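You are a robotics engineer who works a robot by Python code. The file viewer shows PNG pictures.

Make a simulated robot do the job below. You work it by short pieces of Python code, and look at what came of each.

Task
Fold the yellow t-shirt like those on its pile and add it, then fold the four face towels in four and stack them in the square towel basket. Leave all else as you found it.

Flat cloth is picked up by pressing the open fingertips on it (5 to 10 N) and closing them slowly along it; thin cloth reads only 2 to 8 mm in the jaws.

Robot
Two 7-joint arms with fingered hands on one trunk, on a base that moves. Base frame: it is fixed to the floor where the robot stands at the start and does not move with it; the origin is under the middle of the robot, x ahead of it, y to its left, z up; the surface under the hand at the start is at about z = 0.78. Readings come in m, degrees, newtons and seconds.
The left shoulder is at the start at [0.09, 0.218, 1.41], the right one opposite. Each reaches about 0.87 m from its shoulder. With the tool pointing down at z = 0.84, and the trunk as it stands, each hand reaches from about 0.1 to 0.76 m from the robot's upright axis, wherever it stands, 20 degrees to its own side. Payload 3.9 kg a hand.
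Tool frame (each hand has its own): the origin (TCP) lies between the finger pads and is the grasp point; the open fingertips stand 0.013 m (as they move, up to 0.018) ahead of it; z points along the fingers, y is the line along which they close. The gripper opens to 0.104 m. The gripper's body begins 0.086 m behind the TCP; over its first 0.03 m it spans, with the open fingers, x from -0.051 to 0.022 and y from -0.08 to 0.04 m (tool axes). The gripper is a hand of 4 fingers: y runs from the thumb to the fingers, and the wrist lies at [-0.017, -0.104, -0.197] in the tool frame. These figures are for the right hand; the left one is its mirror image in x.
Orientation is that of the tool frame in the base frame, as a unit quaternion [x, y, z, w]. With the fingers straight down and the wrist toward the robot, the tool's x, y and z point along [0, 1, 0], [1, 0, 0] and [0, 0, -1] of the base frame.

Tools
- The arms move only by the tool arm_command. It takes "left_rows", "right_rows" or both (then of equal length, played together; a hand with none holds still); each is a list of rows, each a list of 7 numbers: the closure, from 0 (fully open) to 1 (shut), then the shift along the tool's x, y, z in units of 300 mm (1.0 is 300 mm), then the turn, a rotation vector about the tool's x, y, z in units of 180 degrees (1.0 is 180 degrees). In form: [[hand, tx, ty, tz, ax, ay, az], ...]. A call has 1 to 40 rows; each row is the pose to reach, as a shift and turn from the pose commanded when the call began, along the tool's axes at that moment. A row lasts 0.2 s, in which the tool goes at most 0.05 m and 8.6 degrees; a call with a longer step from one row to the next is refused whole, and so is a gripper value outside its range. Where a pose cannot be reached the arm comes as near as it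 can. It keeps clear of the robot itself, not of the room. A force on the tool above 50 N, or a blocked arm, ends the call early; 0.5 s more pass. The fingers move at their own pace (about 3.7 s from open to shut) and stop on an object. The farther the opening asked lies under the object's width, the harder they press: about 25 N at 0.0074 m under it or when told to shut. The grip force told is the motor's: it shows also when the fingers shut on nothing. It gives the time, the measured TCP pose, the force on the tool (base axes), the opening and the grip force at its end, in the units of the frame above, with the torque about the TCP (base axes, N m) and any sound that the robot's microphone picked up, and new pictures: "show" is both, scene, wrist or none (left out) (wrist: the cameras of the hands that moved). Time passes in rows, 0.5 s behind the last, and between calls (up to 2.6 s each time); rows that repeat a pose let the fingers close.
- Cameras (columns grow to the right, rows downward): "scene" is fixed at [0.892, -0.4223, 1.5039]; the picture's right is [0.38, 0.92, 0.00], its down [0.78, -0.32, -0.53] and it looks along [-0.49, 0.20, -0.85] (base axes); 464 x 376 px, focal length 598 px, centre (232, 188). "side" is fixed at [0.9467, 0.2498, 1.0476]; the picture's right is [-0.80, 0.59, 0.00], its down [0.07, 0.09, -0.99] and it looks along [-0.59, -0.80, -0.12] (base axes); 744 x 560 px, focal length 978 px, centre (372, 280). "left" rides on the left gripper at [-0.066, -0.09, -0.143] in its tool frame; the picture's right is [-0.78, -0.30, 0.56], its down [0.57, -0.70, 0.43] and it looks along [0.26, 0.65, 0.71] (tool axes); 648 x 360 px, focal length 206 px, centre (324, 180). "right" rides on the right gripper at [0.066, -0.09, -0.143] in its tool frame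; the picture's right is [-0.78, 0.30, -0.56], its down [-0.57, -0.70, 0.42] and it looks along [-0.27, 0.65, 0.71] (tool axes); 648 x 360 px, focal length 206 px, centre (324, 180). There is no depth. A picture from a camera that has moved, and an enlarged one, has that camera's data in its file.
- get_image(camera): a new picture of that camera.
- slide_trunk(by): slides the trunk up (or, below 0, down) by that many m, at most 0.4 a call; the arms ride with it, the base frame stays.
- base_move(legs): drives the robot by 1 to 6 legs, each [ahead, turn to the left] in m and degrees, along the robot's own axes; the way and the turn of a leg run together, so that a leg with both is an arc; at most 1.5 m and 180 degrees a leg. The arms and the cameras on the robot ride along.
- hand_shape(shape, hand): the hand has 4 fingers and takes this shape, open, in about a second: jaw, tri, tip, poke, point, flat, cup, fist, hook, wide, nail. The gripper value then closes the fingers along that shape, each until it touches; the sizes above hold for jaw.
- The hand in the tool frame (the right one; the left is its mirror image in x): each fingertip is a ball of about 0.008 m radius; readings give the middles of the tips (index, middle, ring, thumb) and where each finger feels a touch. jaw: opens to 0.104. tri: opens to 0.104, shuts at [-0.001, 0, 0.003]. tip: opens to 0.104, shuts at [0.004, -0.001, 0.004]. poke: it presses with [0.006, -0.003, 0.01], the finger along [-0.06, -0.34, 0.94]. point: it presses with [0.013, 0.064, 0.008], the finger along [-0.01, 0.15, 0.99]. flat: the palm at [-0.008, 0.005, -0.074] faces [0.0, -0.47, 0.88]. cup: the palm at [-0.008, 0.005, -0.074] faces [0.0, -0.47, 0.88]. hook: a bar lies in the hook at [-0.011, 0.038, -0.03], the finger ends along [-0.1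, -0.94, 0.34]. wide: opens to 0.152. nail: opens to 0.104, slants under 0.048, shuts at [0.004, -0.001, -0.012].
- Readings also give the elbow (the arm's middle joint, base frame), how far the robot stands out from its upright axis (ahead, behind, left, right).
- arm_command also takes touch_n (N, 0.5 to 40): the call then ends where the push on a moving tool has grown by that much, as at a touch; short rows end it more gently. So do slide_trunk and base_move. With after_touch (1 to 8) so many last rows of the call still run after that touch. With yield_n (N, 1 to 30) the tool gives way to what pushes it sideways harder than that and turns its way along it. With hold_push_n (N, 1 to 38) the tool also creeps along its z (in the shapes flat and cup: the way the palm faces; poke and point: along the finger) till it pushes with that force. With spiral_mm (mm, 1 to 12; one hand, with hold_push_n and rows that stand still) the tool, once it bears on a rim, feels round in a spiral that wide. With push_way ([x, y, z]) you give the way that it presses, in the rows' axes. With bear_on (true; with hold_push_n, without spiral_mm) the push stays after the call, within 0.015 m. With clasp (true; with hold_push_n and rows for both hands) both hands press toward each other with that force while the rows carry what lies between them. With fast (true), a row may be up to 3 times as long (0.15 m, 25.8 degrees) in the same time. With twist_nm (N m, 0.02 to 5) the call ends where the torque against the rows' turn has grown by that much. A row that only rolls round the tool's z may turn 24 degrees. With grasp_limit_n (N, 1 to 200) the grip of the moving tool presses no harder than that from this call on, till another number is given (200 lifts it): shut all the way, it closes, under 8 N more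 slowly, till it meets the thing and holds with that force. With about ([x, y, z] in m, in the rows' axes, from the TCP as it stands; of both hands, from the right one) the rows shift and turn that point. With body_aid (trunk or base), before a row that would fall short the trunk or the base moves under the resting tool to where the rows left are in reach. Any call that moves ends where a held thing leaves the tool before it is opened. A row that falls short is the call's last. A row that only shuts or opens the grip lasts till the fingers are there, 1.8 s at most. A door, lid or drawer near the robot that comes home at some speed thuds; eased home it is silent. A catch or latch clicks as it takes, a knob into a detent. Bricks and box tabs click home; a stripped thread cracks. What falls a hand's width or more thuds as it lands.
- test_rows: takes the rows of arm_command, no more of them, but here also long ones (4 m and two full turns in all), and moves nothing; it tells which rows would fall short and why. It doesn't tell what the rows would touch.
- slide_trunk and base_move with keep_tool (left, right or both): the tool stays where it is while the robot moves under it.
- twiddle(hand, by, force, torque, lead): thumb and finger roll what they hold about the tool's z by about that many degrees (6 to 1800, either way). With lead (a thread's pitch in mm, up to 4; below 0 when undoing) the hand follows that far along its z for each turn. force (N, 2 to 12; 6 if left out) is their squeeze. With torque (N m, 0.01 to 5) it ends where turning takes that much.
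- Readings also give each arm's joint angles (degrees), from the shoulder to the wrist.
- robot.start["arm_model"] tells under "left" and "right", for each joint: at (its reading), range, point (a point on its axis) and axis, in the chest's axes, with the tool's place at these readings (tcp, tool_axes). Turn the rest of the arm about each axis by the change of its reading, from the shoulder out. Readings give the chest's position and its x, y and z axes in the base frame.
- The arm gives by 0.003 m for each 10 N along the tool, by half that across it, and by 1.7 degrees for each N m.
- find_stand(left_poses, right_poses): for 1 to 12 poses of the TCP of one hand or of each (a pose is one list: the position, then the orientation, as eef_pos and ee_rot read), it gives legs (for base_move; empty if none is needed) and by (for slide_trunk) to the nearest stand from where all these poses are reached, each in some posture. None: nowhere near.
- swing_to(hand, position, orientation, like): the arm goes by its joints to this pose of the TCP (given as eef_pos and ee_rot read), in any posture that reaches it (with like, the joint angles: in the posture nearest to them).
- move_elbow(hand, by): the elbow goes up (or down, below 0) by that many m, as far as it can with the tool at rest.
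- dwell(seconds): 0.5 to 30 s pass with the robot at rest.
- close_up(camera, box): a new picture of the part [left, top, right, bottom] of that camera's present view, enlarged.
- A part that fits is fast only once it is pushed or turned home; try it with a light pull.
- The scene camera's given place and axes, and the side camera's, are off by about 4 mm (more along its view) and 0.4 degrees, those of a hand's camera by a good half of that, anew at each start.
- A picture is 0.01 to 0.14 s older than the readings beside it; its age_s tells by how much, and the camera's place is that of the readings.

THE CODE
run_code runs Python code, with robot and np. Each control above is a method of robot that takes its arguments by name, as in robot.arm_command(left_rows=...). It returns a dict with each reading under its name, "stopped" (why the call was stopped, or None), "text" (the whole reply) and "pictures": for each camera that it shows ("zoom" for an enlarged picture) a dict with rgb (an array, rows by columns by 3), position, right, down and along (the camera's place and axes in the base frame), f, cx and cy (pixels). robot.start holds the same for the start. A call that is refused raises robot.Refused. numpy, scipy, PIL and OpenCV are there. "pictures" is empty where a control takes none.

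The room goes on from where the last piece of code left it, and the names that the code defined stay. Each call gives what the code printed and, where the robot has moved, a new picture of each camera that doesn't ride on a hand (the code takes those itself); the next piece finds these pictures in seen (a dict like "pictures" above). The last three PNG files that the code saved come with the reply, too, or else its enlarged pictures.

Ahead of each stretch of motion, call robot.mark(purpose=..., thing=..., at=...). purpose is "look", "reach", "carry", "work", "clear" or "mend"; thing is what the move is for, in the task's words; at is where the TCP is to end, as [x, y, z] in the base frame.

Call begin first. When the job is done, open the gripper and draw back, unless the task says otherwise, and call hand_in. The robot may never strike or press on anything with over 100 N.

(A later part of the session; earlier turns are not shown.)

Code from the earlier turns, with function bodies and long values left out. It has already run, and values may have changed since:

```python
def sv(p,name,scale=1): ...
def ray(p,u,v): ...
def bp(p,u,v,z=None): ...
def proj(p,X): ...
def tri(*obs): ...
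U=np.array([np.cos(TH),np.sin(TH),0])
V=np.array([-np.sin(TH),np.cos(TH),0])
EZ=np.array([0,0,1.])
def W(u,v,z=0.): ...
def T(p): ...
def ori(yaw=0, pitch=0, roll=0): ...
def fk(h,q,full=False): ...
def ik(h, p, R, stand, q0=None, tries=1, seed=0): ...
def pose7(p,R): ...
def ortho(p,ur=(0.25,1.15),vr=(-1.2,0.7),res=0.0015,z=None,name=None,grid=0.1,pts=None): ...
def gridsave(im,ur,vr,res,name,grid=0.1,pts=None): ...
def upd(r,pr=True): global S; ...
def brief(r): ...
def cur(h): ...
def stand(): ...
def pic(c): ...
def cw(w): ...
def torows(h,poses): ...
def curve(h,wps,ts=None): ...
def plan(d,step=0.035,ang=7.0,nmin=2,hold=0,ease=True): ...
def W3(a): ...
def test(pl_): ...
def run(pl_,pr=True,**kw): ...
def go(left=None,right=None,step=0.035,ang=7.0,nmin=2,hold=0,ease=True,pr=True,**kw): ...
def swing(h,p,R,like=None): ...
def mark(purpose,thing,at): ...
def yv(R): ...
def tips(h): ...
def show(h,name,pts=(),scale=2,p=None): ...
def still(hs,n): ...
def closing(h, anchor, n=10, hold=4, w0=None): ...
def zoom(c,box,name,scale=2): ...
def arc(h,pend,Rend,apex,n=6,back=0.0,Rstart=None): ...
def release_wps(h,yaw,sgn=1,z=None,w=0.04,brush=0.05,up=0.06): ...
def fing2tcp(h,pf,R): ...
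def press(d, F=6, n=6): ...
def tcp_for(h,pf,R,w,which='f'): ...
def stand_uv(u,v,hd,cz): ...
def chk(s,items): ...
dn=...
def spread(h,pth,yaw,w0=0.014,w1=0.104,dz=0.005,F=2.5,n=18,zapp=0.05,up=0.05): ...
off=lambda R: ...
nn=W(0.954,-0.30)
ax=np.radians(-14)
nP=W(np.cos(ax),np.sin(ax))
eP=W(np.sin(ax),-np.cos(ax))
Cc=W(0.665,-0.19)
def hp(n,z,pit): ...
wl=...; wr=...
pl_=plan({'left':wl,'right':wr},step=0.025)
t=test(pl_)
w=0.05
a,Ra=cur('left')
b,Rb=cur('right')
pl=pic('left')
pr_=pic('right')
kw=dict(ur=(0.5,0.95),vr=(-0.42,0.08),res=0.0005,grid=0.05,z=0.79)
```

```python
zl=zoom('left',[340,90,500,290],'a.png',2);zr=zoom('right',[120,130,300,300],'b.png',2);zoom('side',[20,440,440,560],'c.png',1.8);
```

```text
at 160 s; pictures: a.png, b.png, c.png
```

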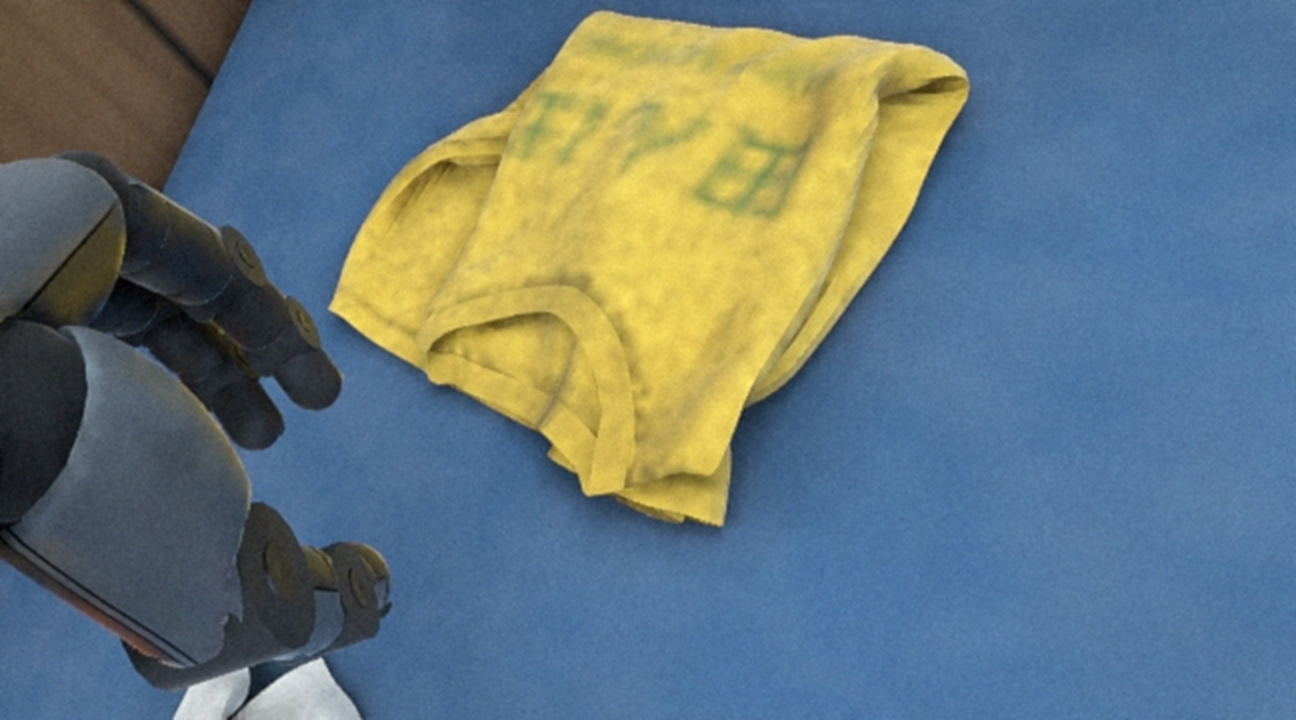

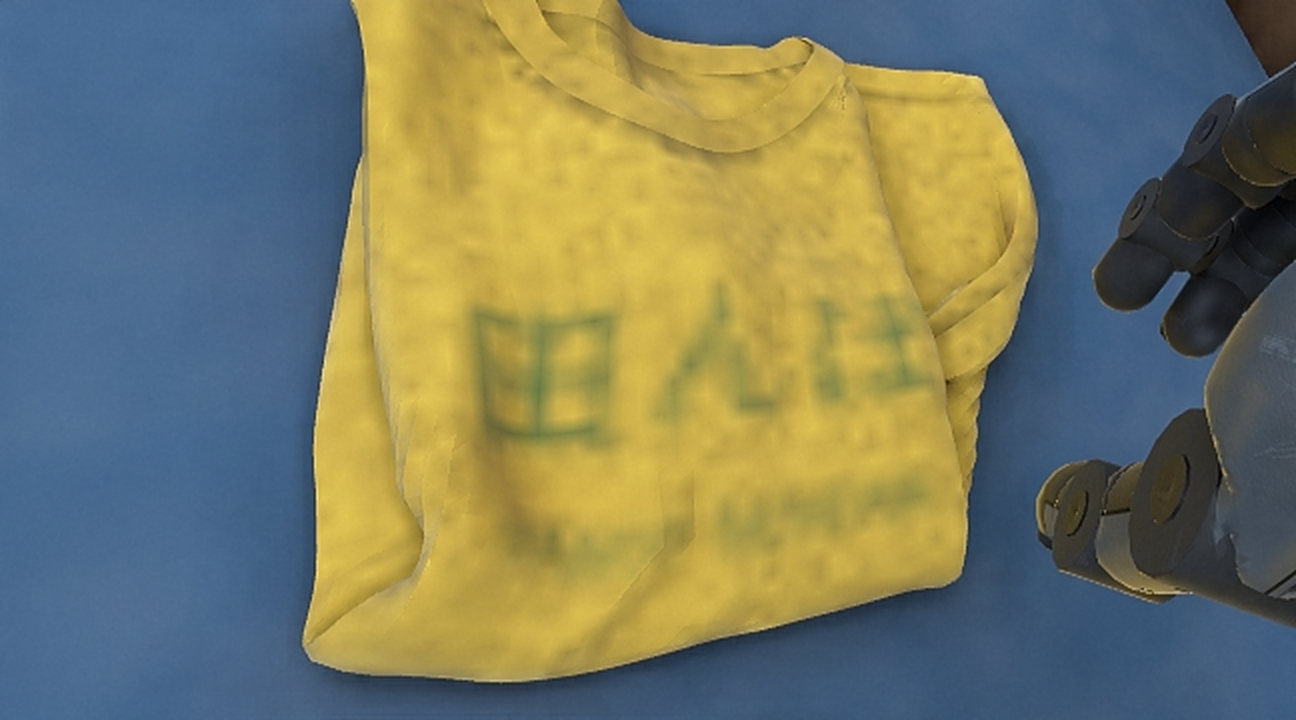

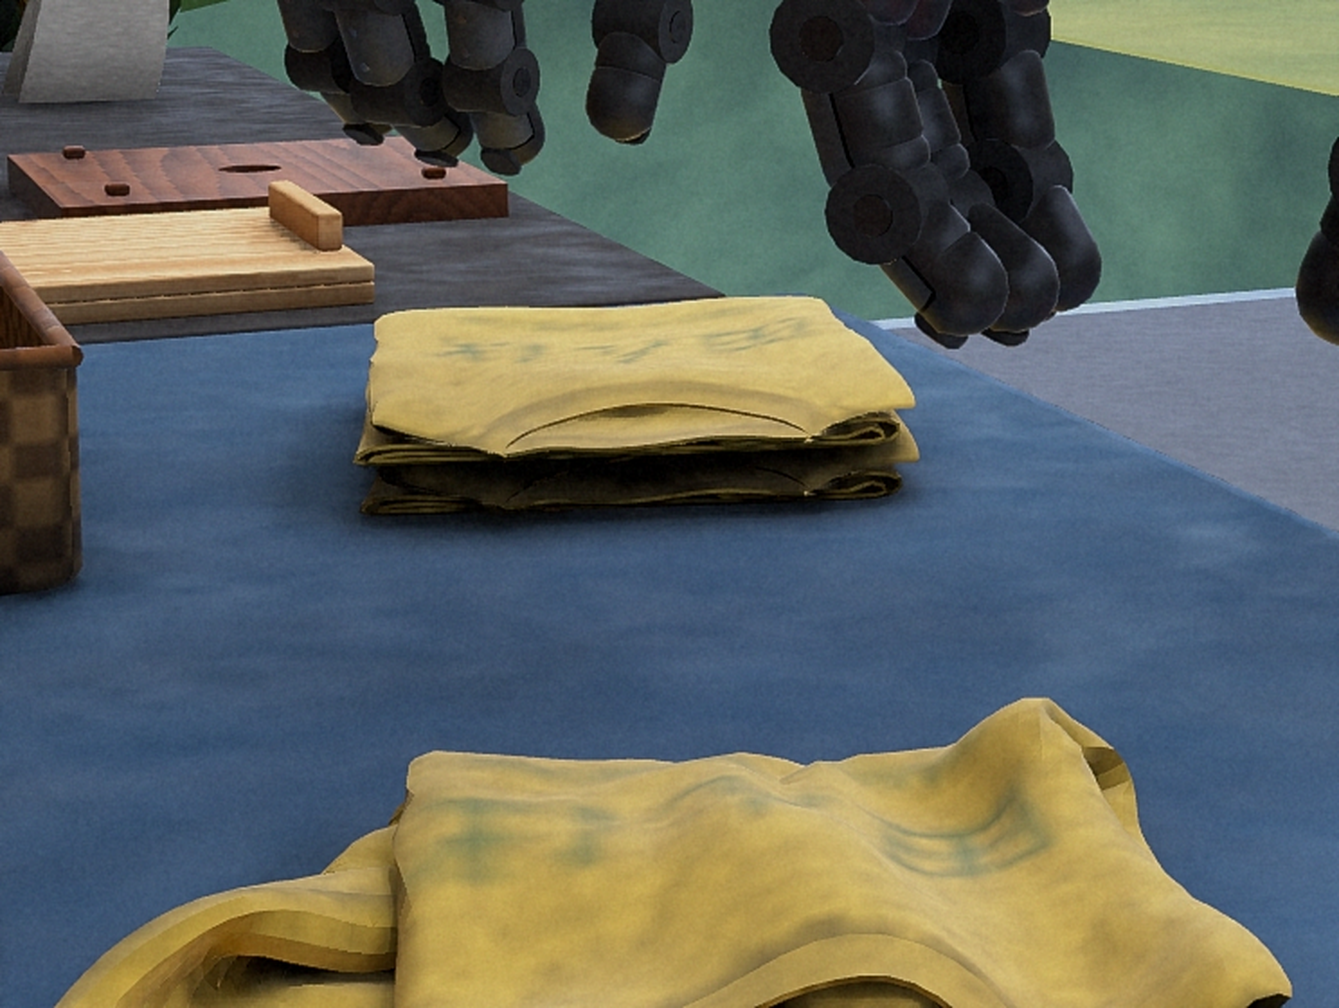

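```python
RL=ori(-100,25);RR=ori(70,-8);w=0.036
tl=tcp_for('left',W(0.626,-0.057,0.799),RL,w,'t');tr=tcp_for('right',W(0.757,-0.106,0.7965),RR,w,'f')
mark('mend','yellow t-shirt',tl)
upd(robot.slide_trunk(by=-0.07),False)
pl_=plan({'left':[(tl+0.06*EZ+0.015*V,ori(-90,20),None),(tl+0.028*EZ+0.005*V,RL,None)],'right':[(tr+0.075*EZ-0.03*V,ori(62,-5),None),(tr+0.03*EZ,RR,None)]});t=test(pl_);print(t[:300])
if t.startswith('every'):
    run(pl_)
    pl=show('left','a.png',dn('left',0.80));pr_=show('right','b.png',dn('right',0.786))
```

```text
every row is in reach
left fingertips at the last pose, as now bent (base frame): [[0.582, -0.201, 0.847], [0.601, -0.208, 0.847], [0.621, -0.215, 0.85], [0.607, -0.159, 0.826]]
right fingertips at the last pose, as now bent (base frame): [[0.718, -0.232, 0.825], [0.736, -0.241, 0.825], [0.754, -0.2
t=164.1 stop=None
 l uvz=[ 0.6212 -0.0737  0.8398] F=[-0.5  0.3  0.3] w=0.0367 g=0.1 q=[  14   68  -35   86  134  -78 -107]
 r uvz=[ 0.748  -0.1294  0.8324] F=[ 0.  -0.3  0.2] w=0.0364 g=0.1 q=[  82   -6 -104   50   95  -31    2]
at 164 s; pictures: scene, side, a.png, b.png
```

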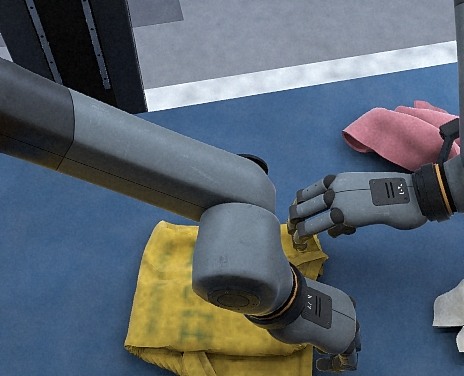

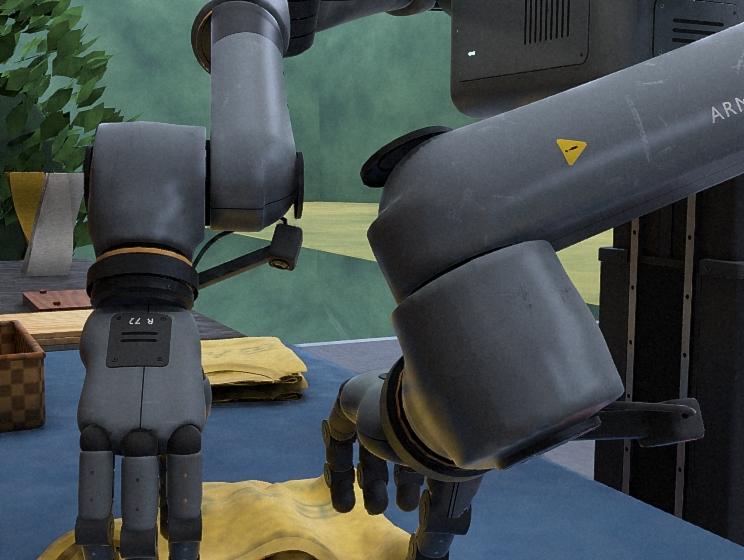

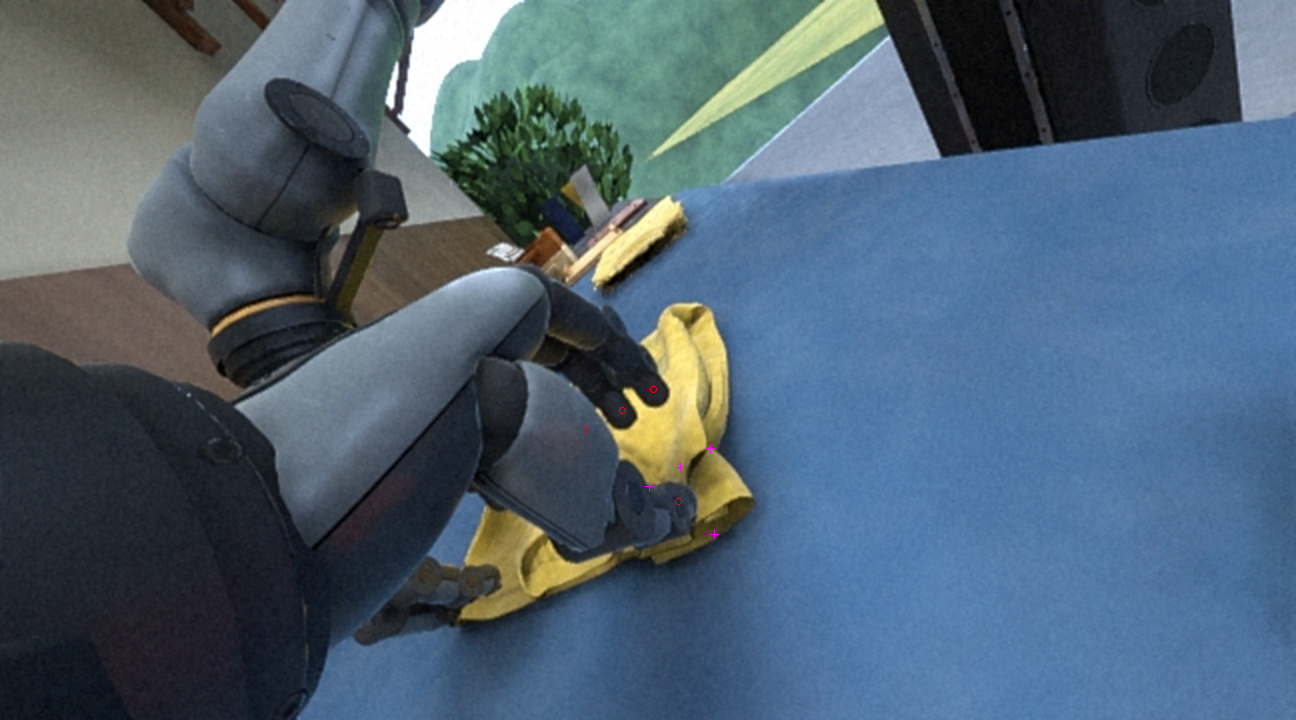

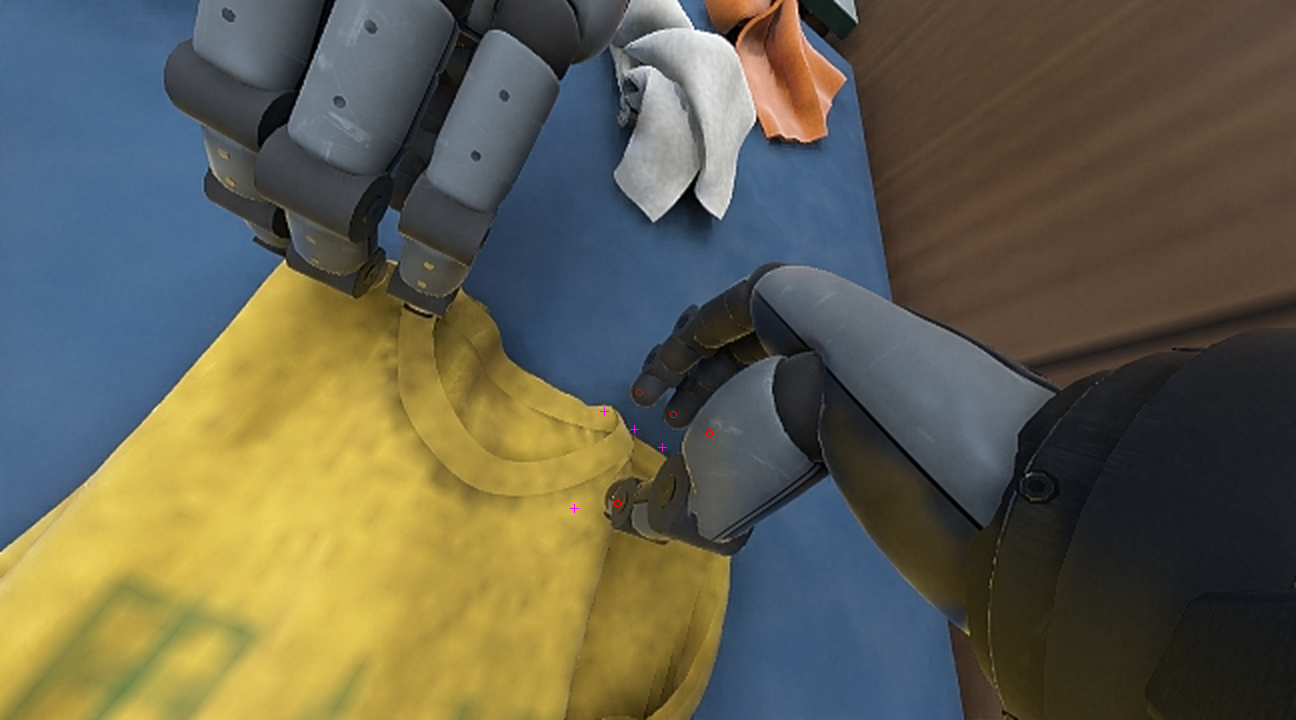

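```python
for n,obs in {'near shoulder':[(zl,712/2,476/2),(pr_,286/2,263/2)],'hem corner':[(zl,724/2,525/2),(pl,754/2,500/2)],'far tip':[(zl,432/2,378/2),(pr_,612/2,406/2)]}.items():
    X,e=tri(*obs);print(n,np.round(T(X),4),e)
print(np.round([T(t) for t in tips('left')],3))
zoom('left',[290,190,420,300],'a.png',2);
```

```text
near shoulder [ 0.6048 -0.0819  0.804 ] [array([ 5.2, -1.9]), array([ 6.3, -0.8])]
hem corner [ 0.6048 -0.0663  0.7857] [array([-0.9, -0.3]), array([ 0.6, -0.3])]
far tip [ 0.7455 -0.1035  0.7937] [array([-2.6, -0.3]), array([-2.5,  0.3])]
[[ 0.608 -0.097  0.847]
 [ 0.627 -0.1    0.847]
 [ 0.648 -0.105  0.85 ]
 [ 0.625 -0.05   0.825]]
at 164 s; pictures: a.png
```

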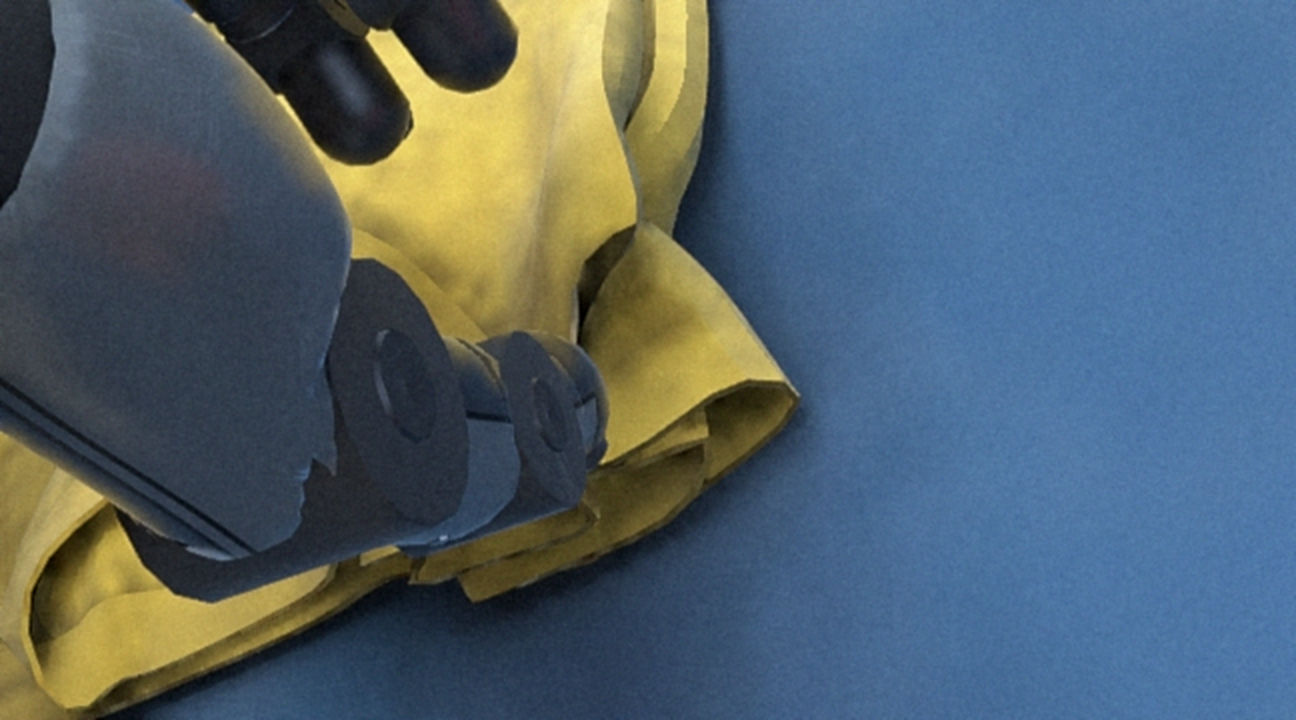

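```python
RL=ori(-100,3);RR=ori(70,-4);w=0.036
tl=tcp_for('left',W(0.626,-0.063,0.8035),RL,w,'t');tr=tcp_for('right',W(0.756,-0.103,0.797),RR,w,'f')
go(left=[(tl,RL,None)],right=[(tr,RR,None)],step=0.012,ang=5)
r=run({'left':closing('left',0.7,n=9),'right':closing('right',-0.7,n=9)})
zoom('left',[270,170,420,300],'a.png',1.5);zoom('right',[230,150,390,290],'b.png',1.5);
```

```text
t=165.7 stop=None
 l uvz=[ 0.6229 -0.0878  0.8082] F=[-0.3  0.4  0.3] w=0.0367 g=0.1 q=[ 17  73 -45 104 110 -58 -88]
 r uvz=[ 0.7466 -0.1276  0.8018] F=[-0.1 -0.1  0.4] w=0.0364 g=0.0 q=[ 72  -7 -96  47  81 -30   1]
t=168.5 stop=None
 l uvz=[ 0.6203 -0.0989  0.8078] F=[-0.2  0.2  0.2] w=0.0083 g=24.7 q=[ 17  73 -46 106 109 -57 -86]
 r uvz=[ 0.7428 -0.1376  0.8019] F=[0.3 0.3 0.5] w=0.0022 g=25.7 q=[ 72  -3 -98  53  78 -30   6]
at 169 s; pictures: scene, side, a.png, b.png
```

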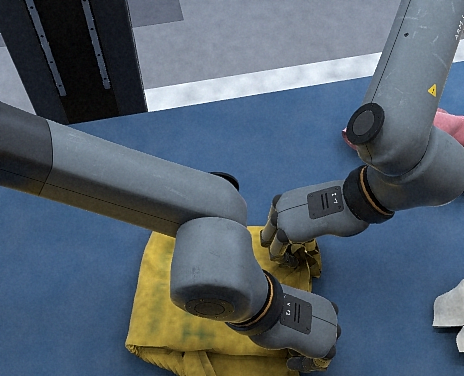

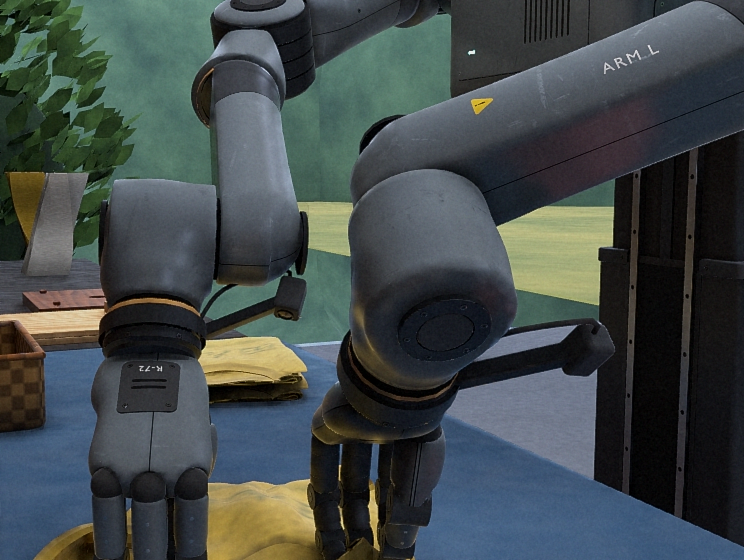

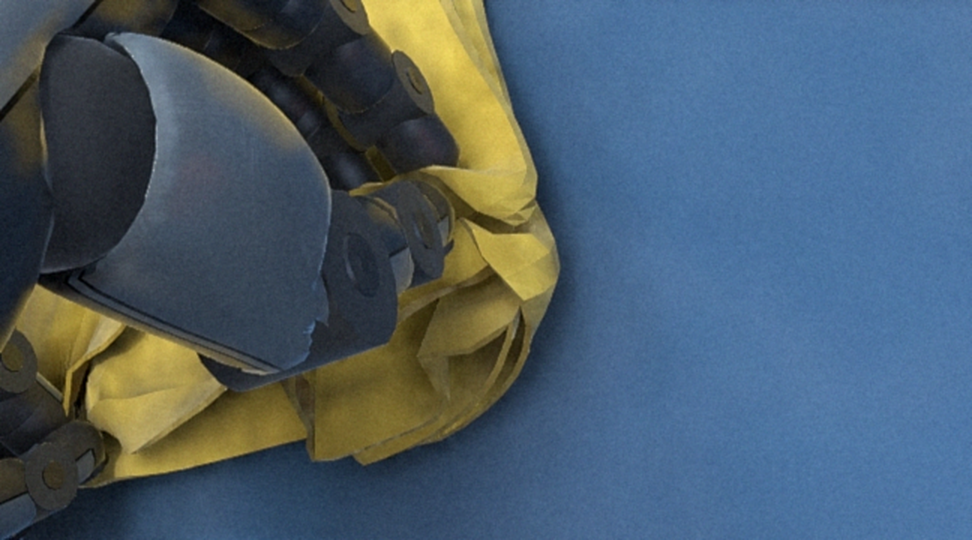

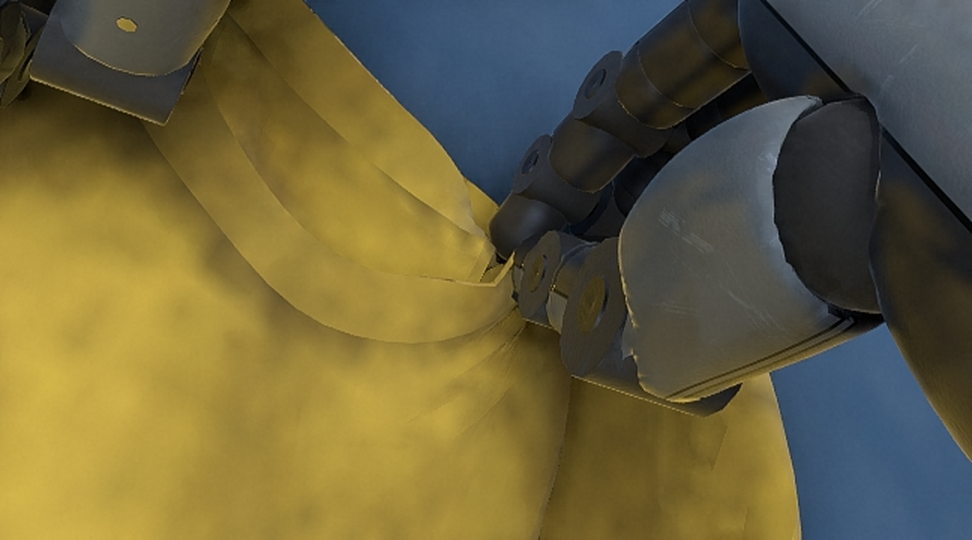

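```python
a,Ra=cur('left');b,Rb=cur('right');e18=W(-0.304,-0.953);n18=W(0.953,-0.304)
go(left=[(a+0.04*EZ+0.012*e18,Ra,None)],right=[(b+0.045*EZ+0.012*e18,Rb,None)],step=0.015)
zoom('left',[230,170,420,320],'a.png',2);sv(pic('right'),'b.png',2)
```

```text
t=169.9 stop=None
 l uvz=[ 0.6161 -0.1109  0.8476] F=[ 0.   0.1 -0.2] w=0.0083 g=25.6 q=[ 17  78 -43 113 110 -57 -81]
 r uvz=[ 0.7393 -0.1493  0.847 ] F=[ 0.1 -0.1 -0.1] w=0.0014 g=25.1 q=[ 76   6 -96  68  72 -32  15]
at 170 s; pictures: scene, side, a.png, b.png
```

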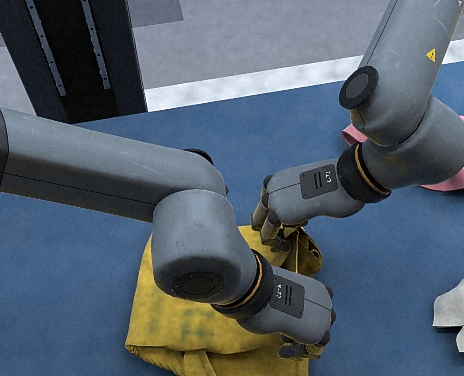

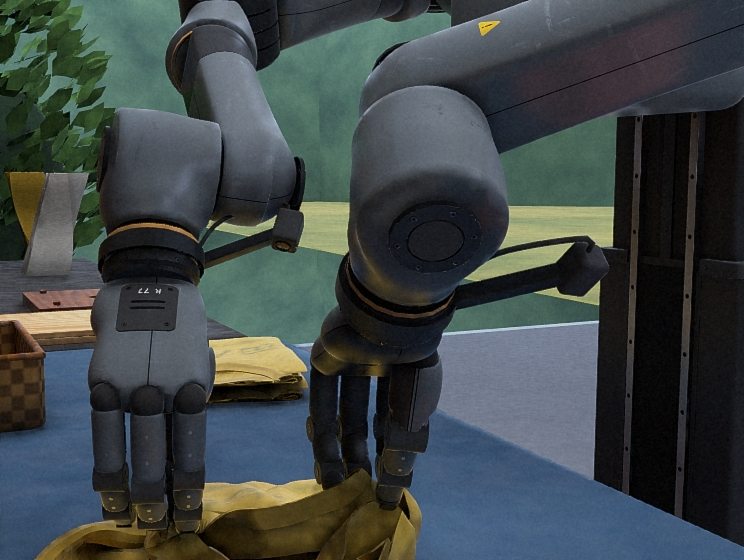

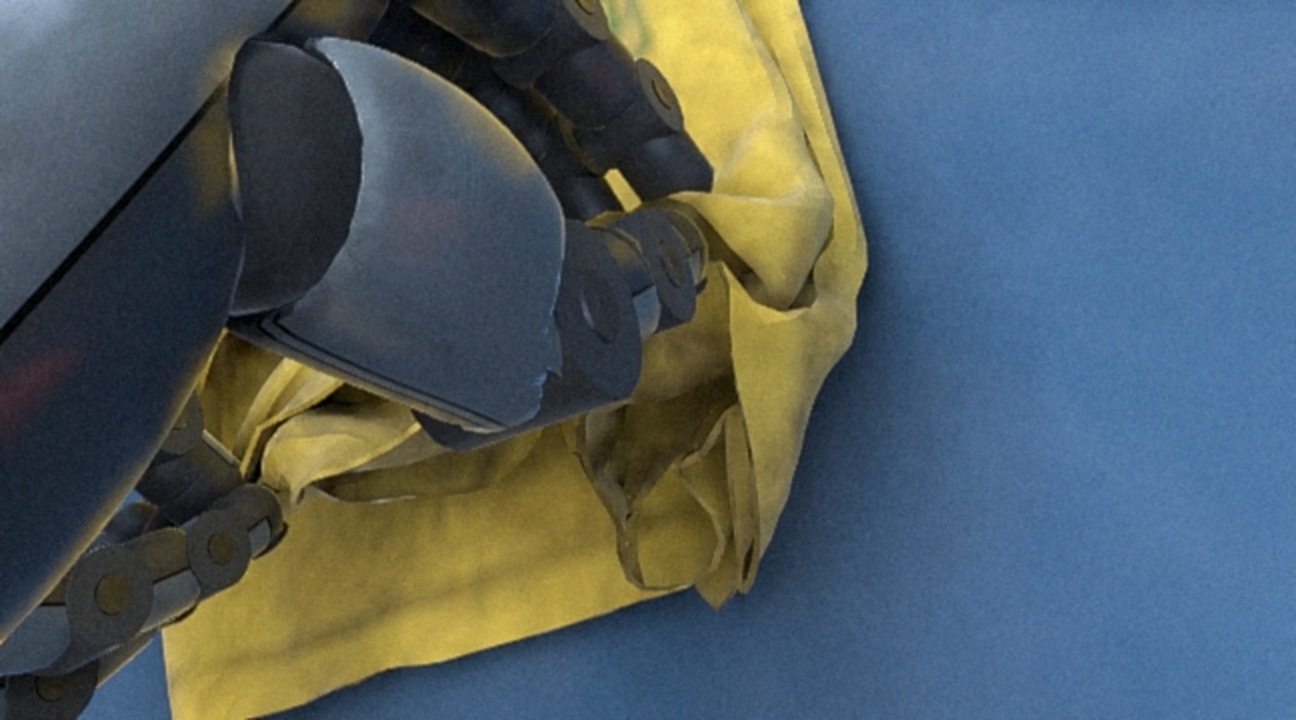

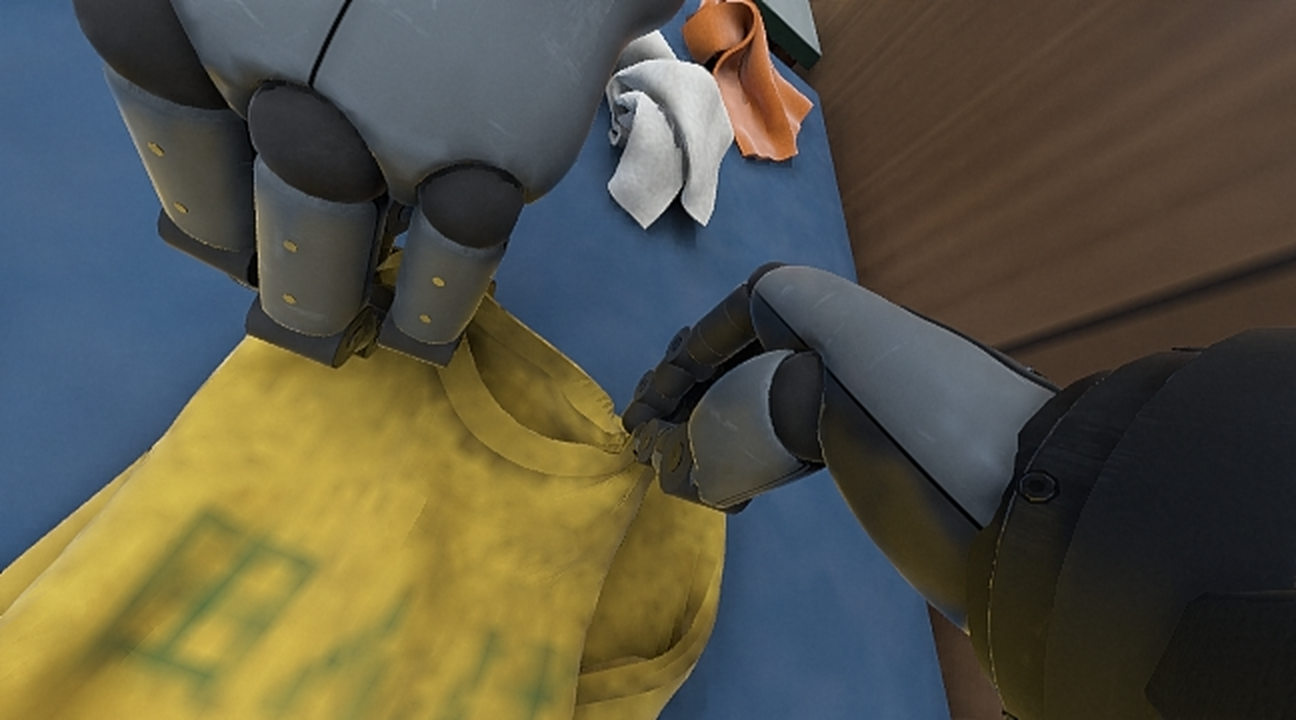

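```python
a,Ra=cur('left');b,Rb=cur('right')
go(left=[(a-yv(Ra)*0.012-0.005*EZ,Ra,cw(0.034))],right=[(b+0.02*EZ+0.012*e18,Rb,None)],nmin=8)
pl=pic('left');pr_=pic('right');zl=zoom('left',[230,170,420,320],'a.png',2);sv(pr_,'b.png',2);zs=zoom('side',[100,440,460,560],'c.png',1.8)
```

```text
t=172.0 stop=None
 l uvz=[ 0.618  -0.0987  0.8427] F=[-0.2  0.   0. ] w=0.0324 g=0.1 q=[ 16  78 -43 111 111 -58 -84]
 r uvz=[ 0.7354 -0.1615  0.8664] F=[0.2 0.  0. ] w=0.0000 g=24.6 q=[ 78  11 -96  75  71 -33  19]
at 172 s; pictures: scene, side, a.png, b.png, c.png
```

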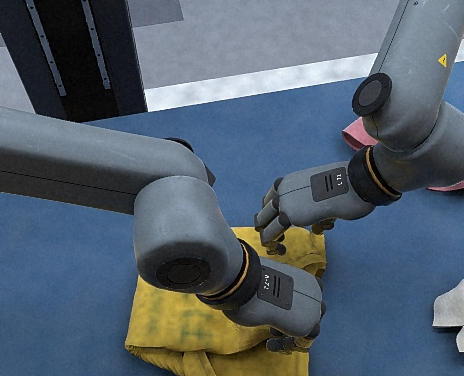

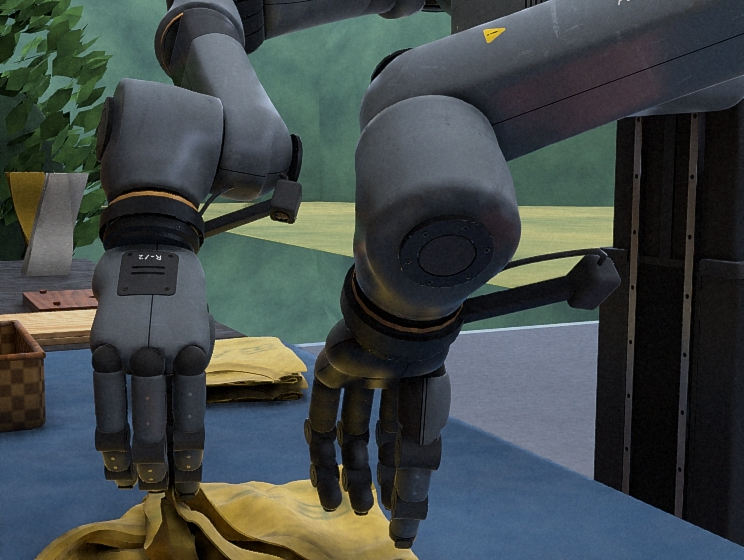

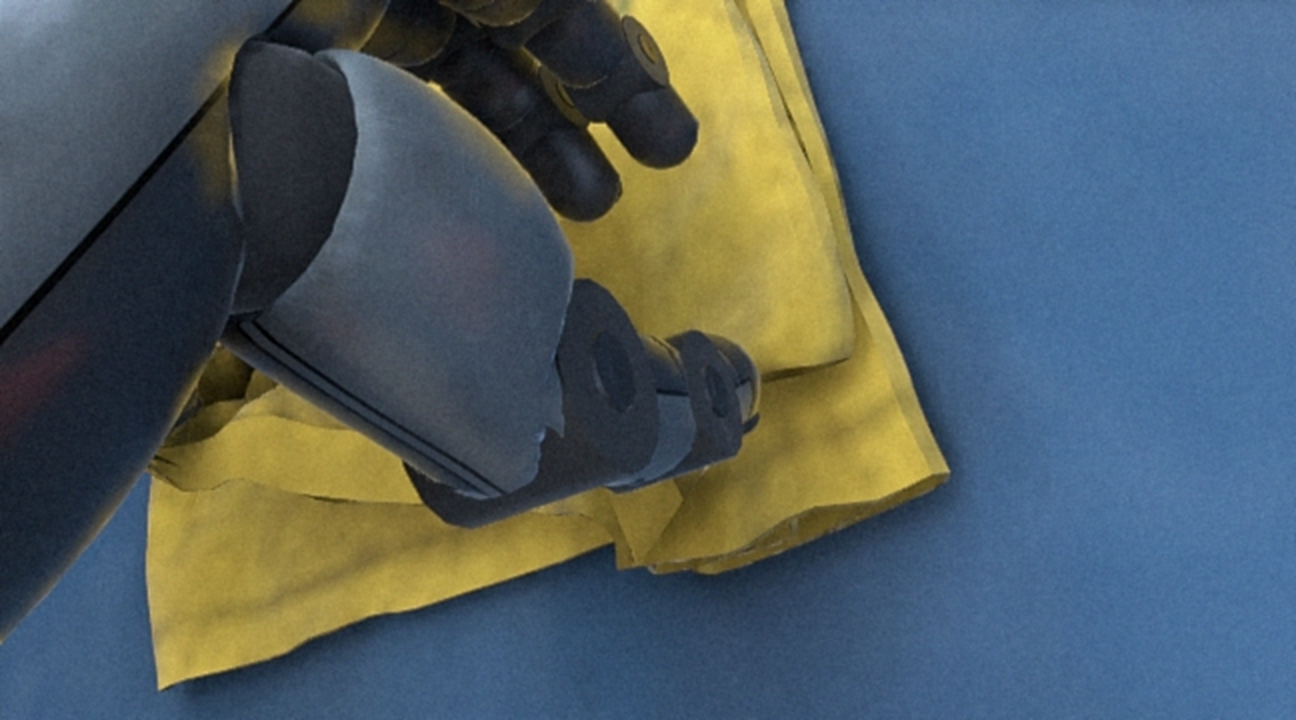

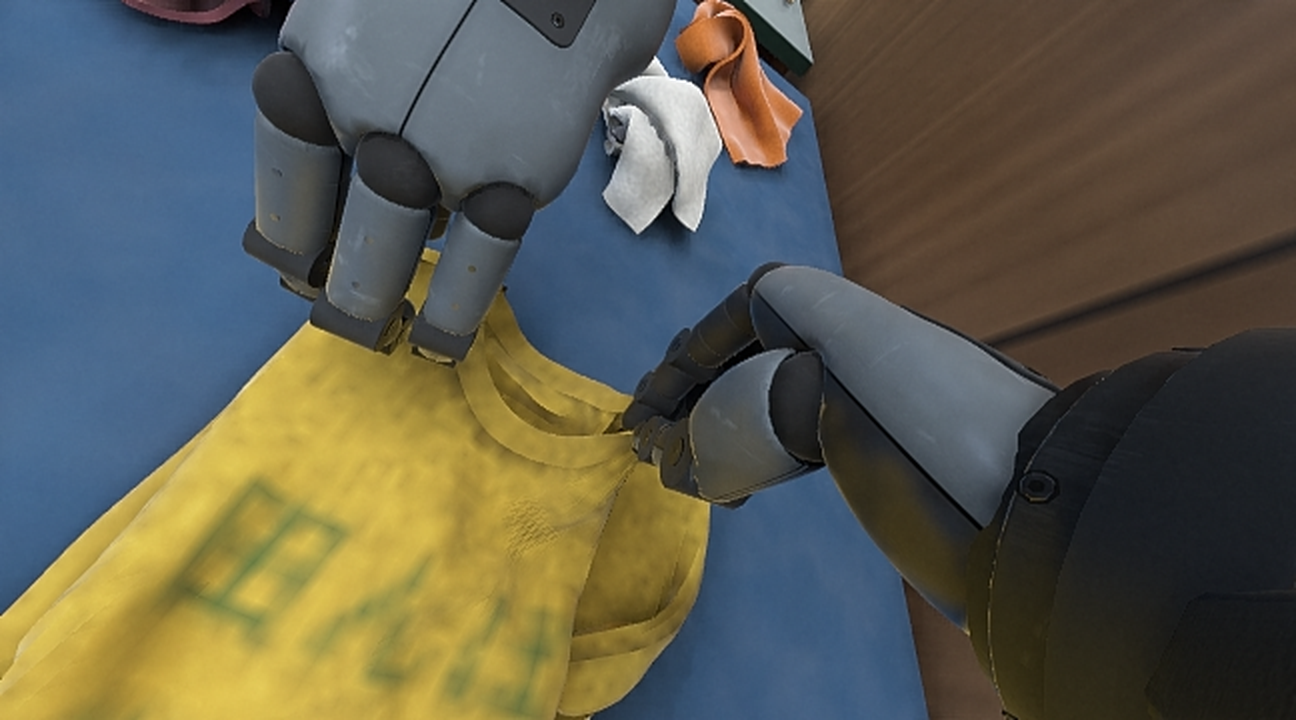

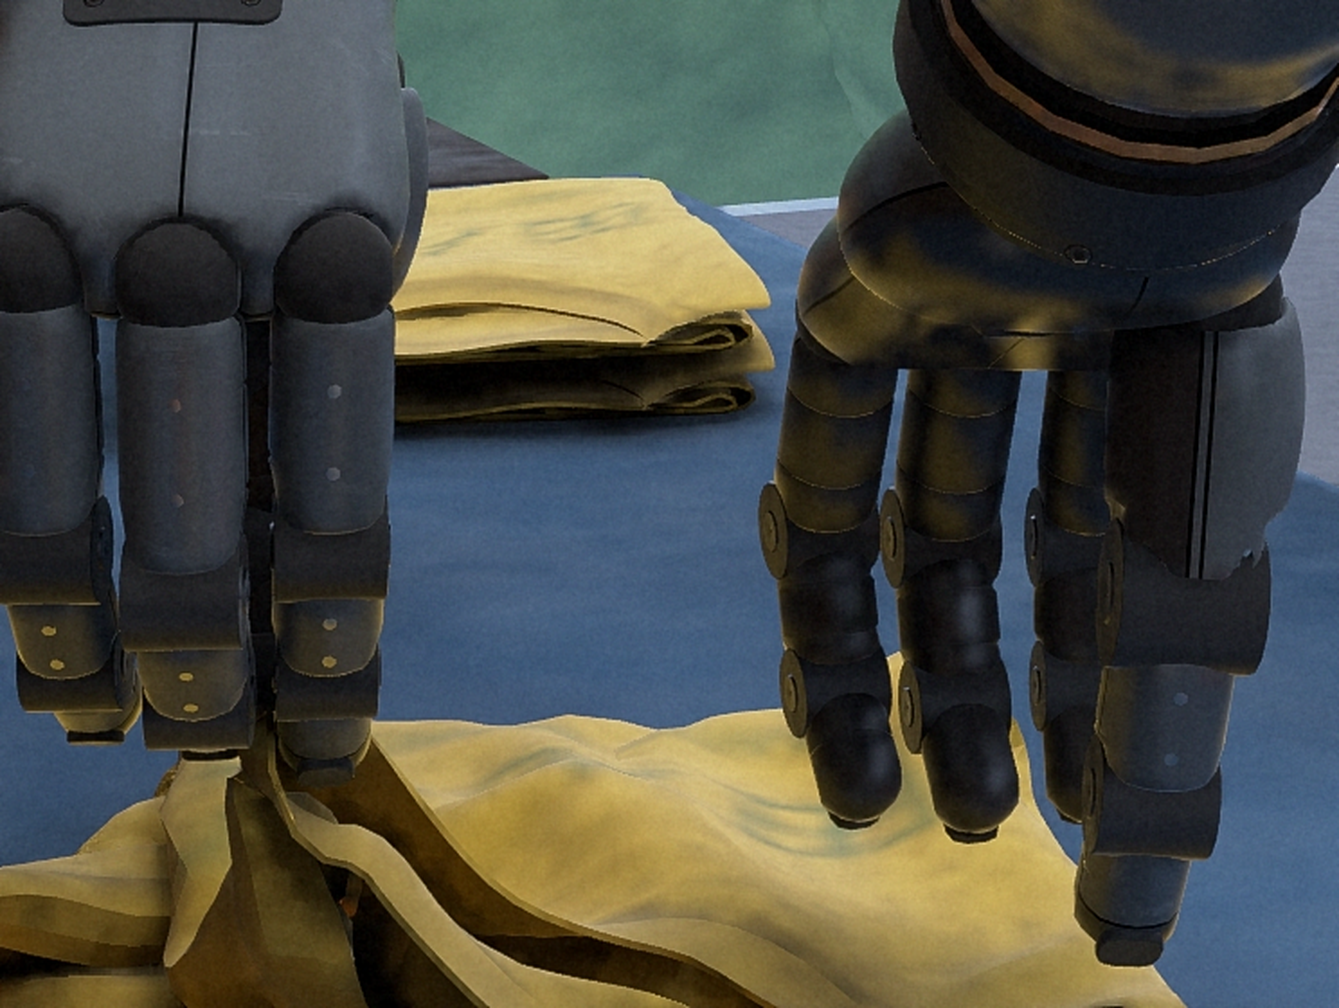

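```python
c1=bp(zl,850/2,358/2,0.798);c2=bp(zl,755/2,378/2,0.798);print(T(c1),T(c2),T(bp(zl,945/2,472/2,0.785)))
RL=ori(-97,0);w=0.034
pt=c1+0.017*U-0.004*V;pt[2]=0.799
tl=tcp_for('left',pt,RL,w,'t')
go(left=[(tl+0.02*EZ,RL,cw(w)),(tl,RL,None)],step=0.015)
zoom('left',[270,170,420,300],'b.png',1.5)
r=run({'left':closing('left',0.7,n=9)})
a,Ra=cur('left');go(left=[(a+0.05*EZ+0.02*e18,Ra,None)],step=0.015)
zoom('left',[230,170,420,320],'a.png',2);
```

```text
[ 0.61005058 -0.07989975  0.798     ] [ 0.62895369 -0.0898663   0.798     ] [ 0.61033205 -0.05712375  0.785     ]
t=173.2 stop=None
 l uvz=[ 0.6248 -0.109   0.8025] F=[-0.1  0.4  1.4] w=0.0328 g=0.1 q=[ 17  72 -48 108 102 -54 -78]
 r uvz=[ 0.7353 -0.1612  0.8662] F=[0.1 0.1 0.1] w=0.0000 g=25.1 q=[ 78  10 -96  75  71 -33  19]
t=175.9 stop=None
 l uvz=[ 0.6232 -0.1192  0.8022] F=[-0.4  0.8  1.7] w=0.0054 g=24.2 q=[ 17  72 -48 109 101 -53 -76]
 r uvz=[ 0.7352 -0.1613  0.8662] F=[ 0.2  0.  -0.4] w=0.0000 g=25.3 q=[ 78  10 -96  75  71 -33  19]
t=177.4 stop=None
 l uvz=[ 0.6176 -0.1377  0.8517] F=[-0.3  0.2 -0.4] w=0.0047 g=25.1 q=[ 19  77 -47 118 102 -53 -69]
 r uvz=[ 0.7354 -0.161   0.8669] F=[ 0.3 -0.2  0. ] w=0.0000 g=24.9 q=[ 78  10 -96  75  71 -33  19]
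at 177 s; pictures: scene, side, b.png, a.png
```

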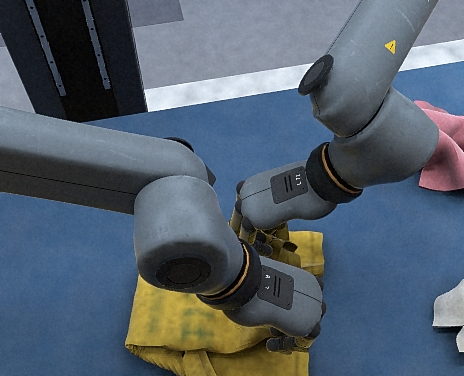

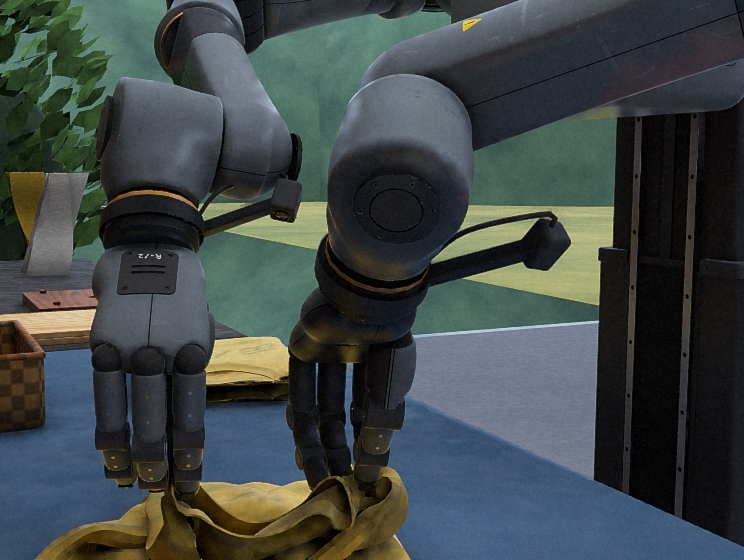

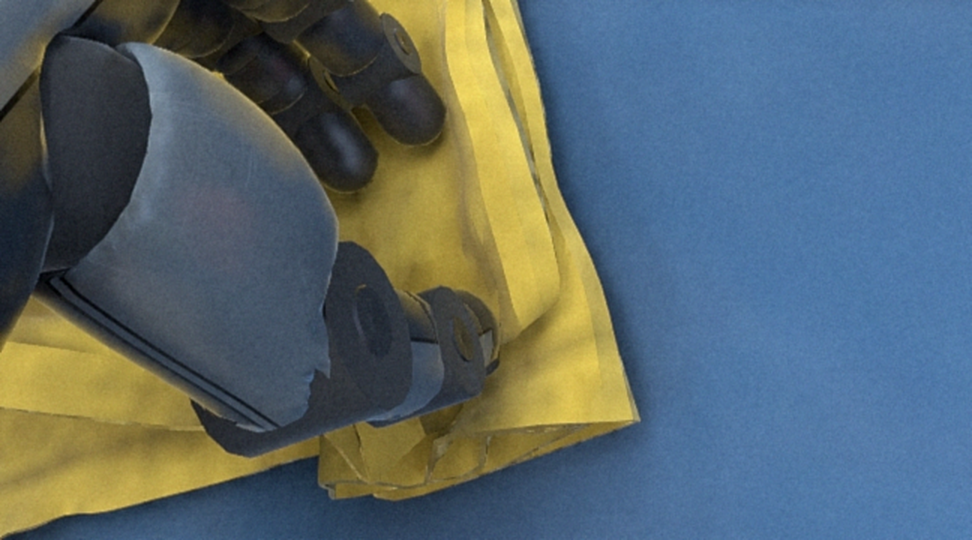

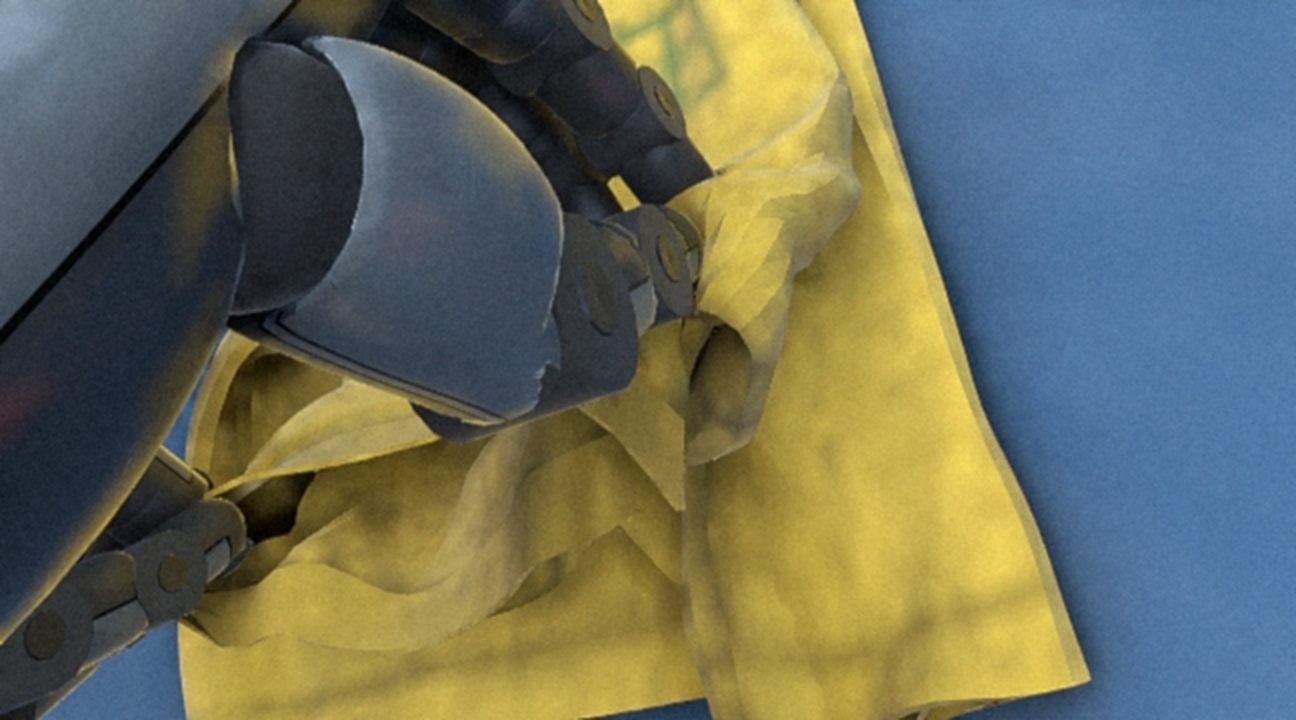

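```python
a,Ra=cur('left');b,Rb=cur('right')
aE=W(0.505,-0.482,0.803);bE=W(0.618,-0.545,0.808)
def mid(p0,p1,s,z): q=p0+(p1-p0)*s;q[2]=z;return q
wl=[(mid(a,aE,0.18,0.915),ori(-99,-4),None),(mid(a,aE,0.42,0.945),ori(-101,-9),None),(mid(a,aE,0.7,0.915),ori(-103,-14),None),(mid(a,aE,0.9,0.855),ori(-105,-18),None),(aE,ori(-106,-20),None)]
wr=[(mid(b,bE,0.18,0.935),ori(71,-2),None),(mid(b,bE,0.42,0.97),ori(72,2),None),(mid(b,bE,0.7,0.935),ori(73,6),None),(mid(b,bE,0.9,0.865),ori(74,9),None),(bE,ori(74,10),None)]
mark('mend','yellow t-shirt',aE)
pl_=plan({'left':wl,'right':wr},step=0.028);t=test(pl_);print(t[:300])
if t.startswith('every'): run(pl_)
pl=pic('left');pr_=pic('right');sv(pl,'a.png',2);sv(pr_,'b.png',2);zoom('scene',[0,170,350,375],'c.png',2);
```

```text
every row is in reach
left fingertips at the last pose, as now bent (base frame): [[0.402, -0.569, 0.796], [0.42, -0.575, 0.797], [0.439, -0.581, 0.803], [0.413, -0.562, 0.806]]
right fingertips at the last pose, as now bent (base frame): [[0.511, -0.632, 0.805], [0.526, -0.645, 0.806], [0.542, -0.6
t=181.7 stop=None
 l uvz=[ 0.5049 -0.4835  0.8039] F=[0.1 0.4 0.1] w=0.0043 g=25.3 q=[ 42  18 -86 107  43 -71  -8]
 r uvz=[ 0.6182 -0.5446  0.8074] F=[0.3 0.2 0.4] w=0.0000 g=25.0 q=[  75   72 -132  117   65   14   -9]
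at 182 s; pictures: scene, side, a.png, b.png, c.png
```

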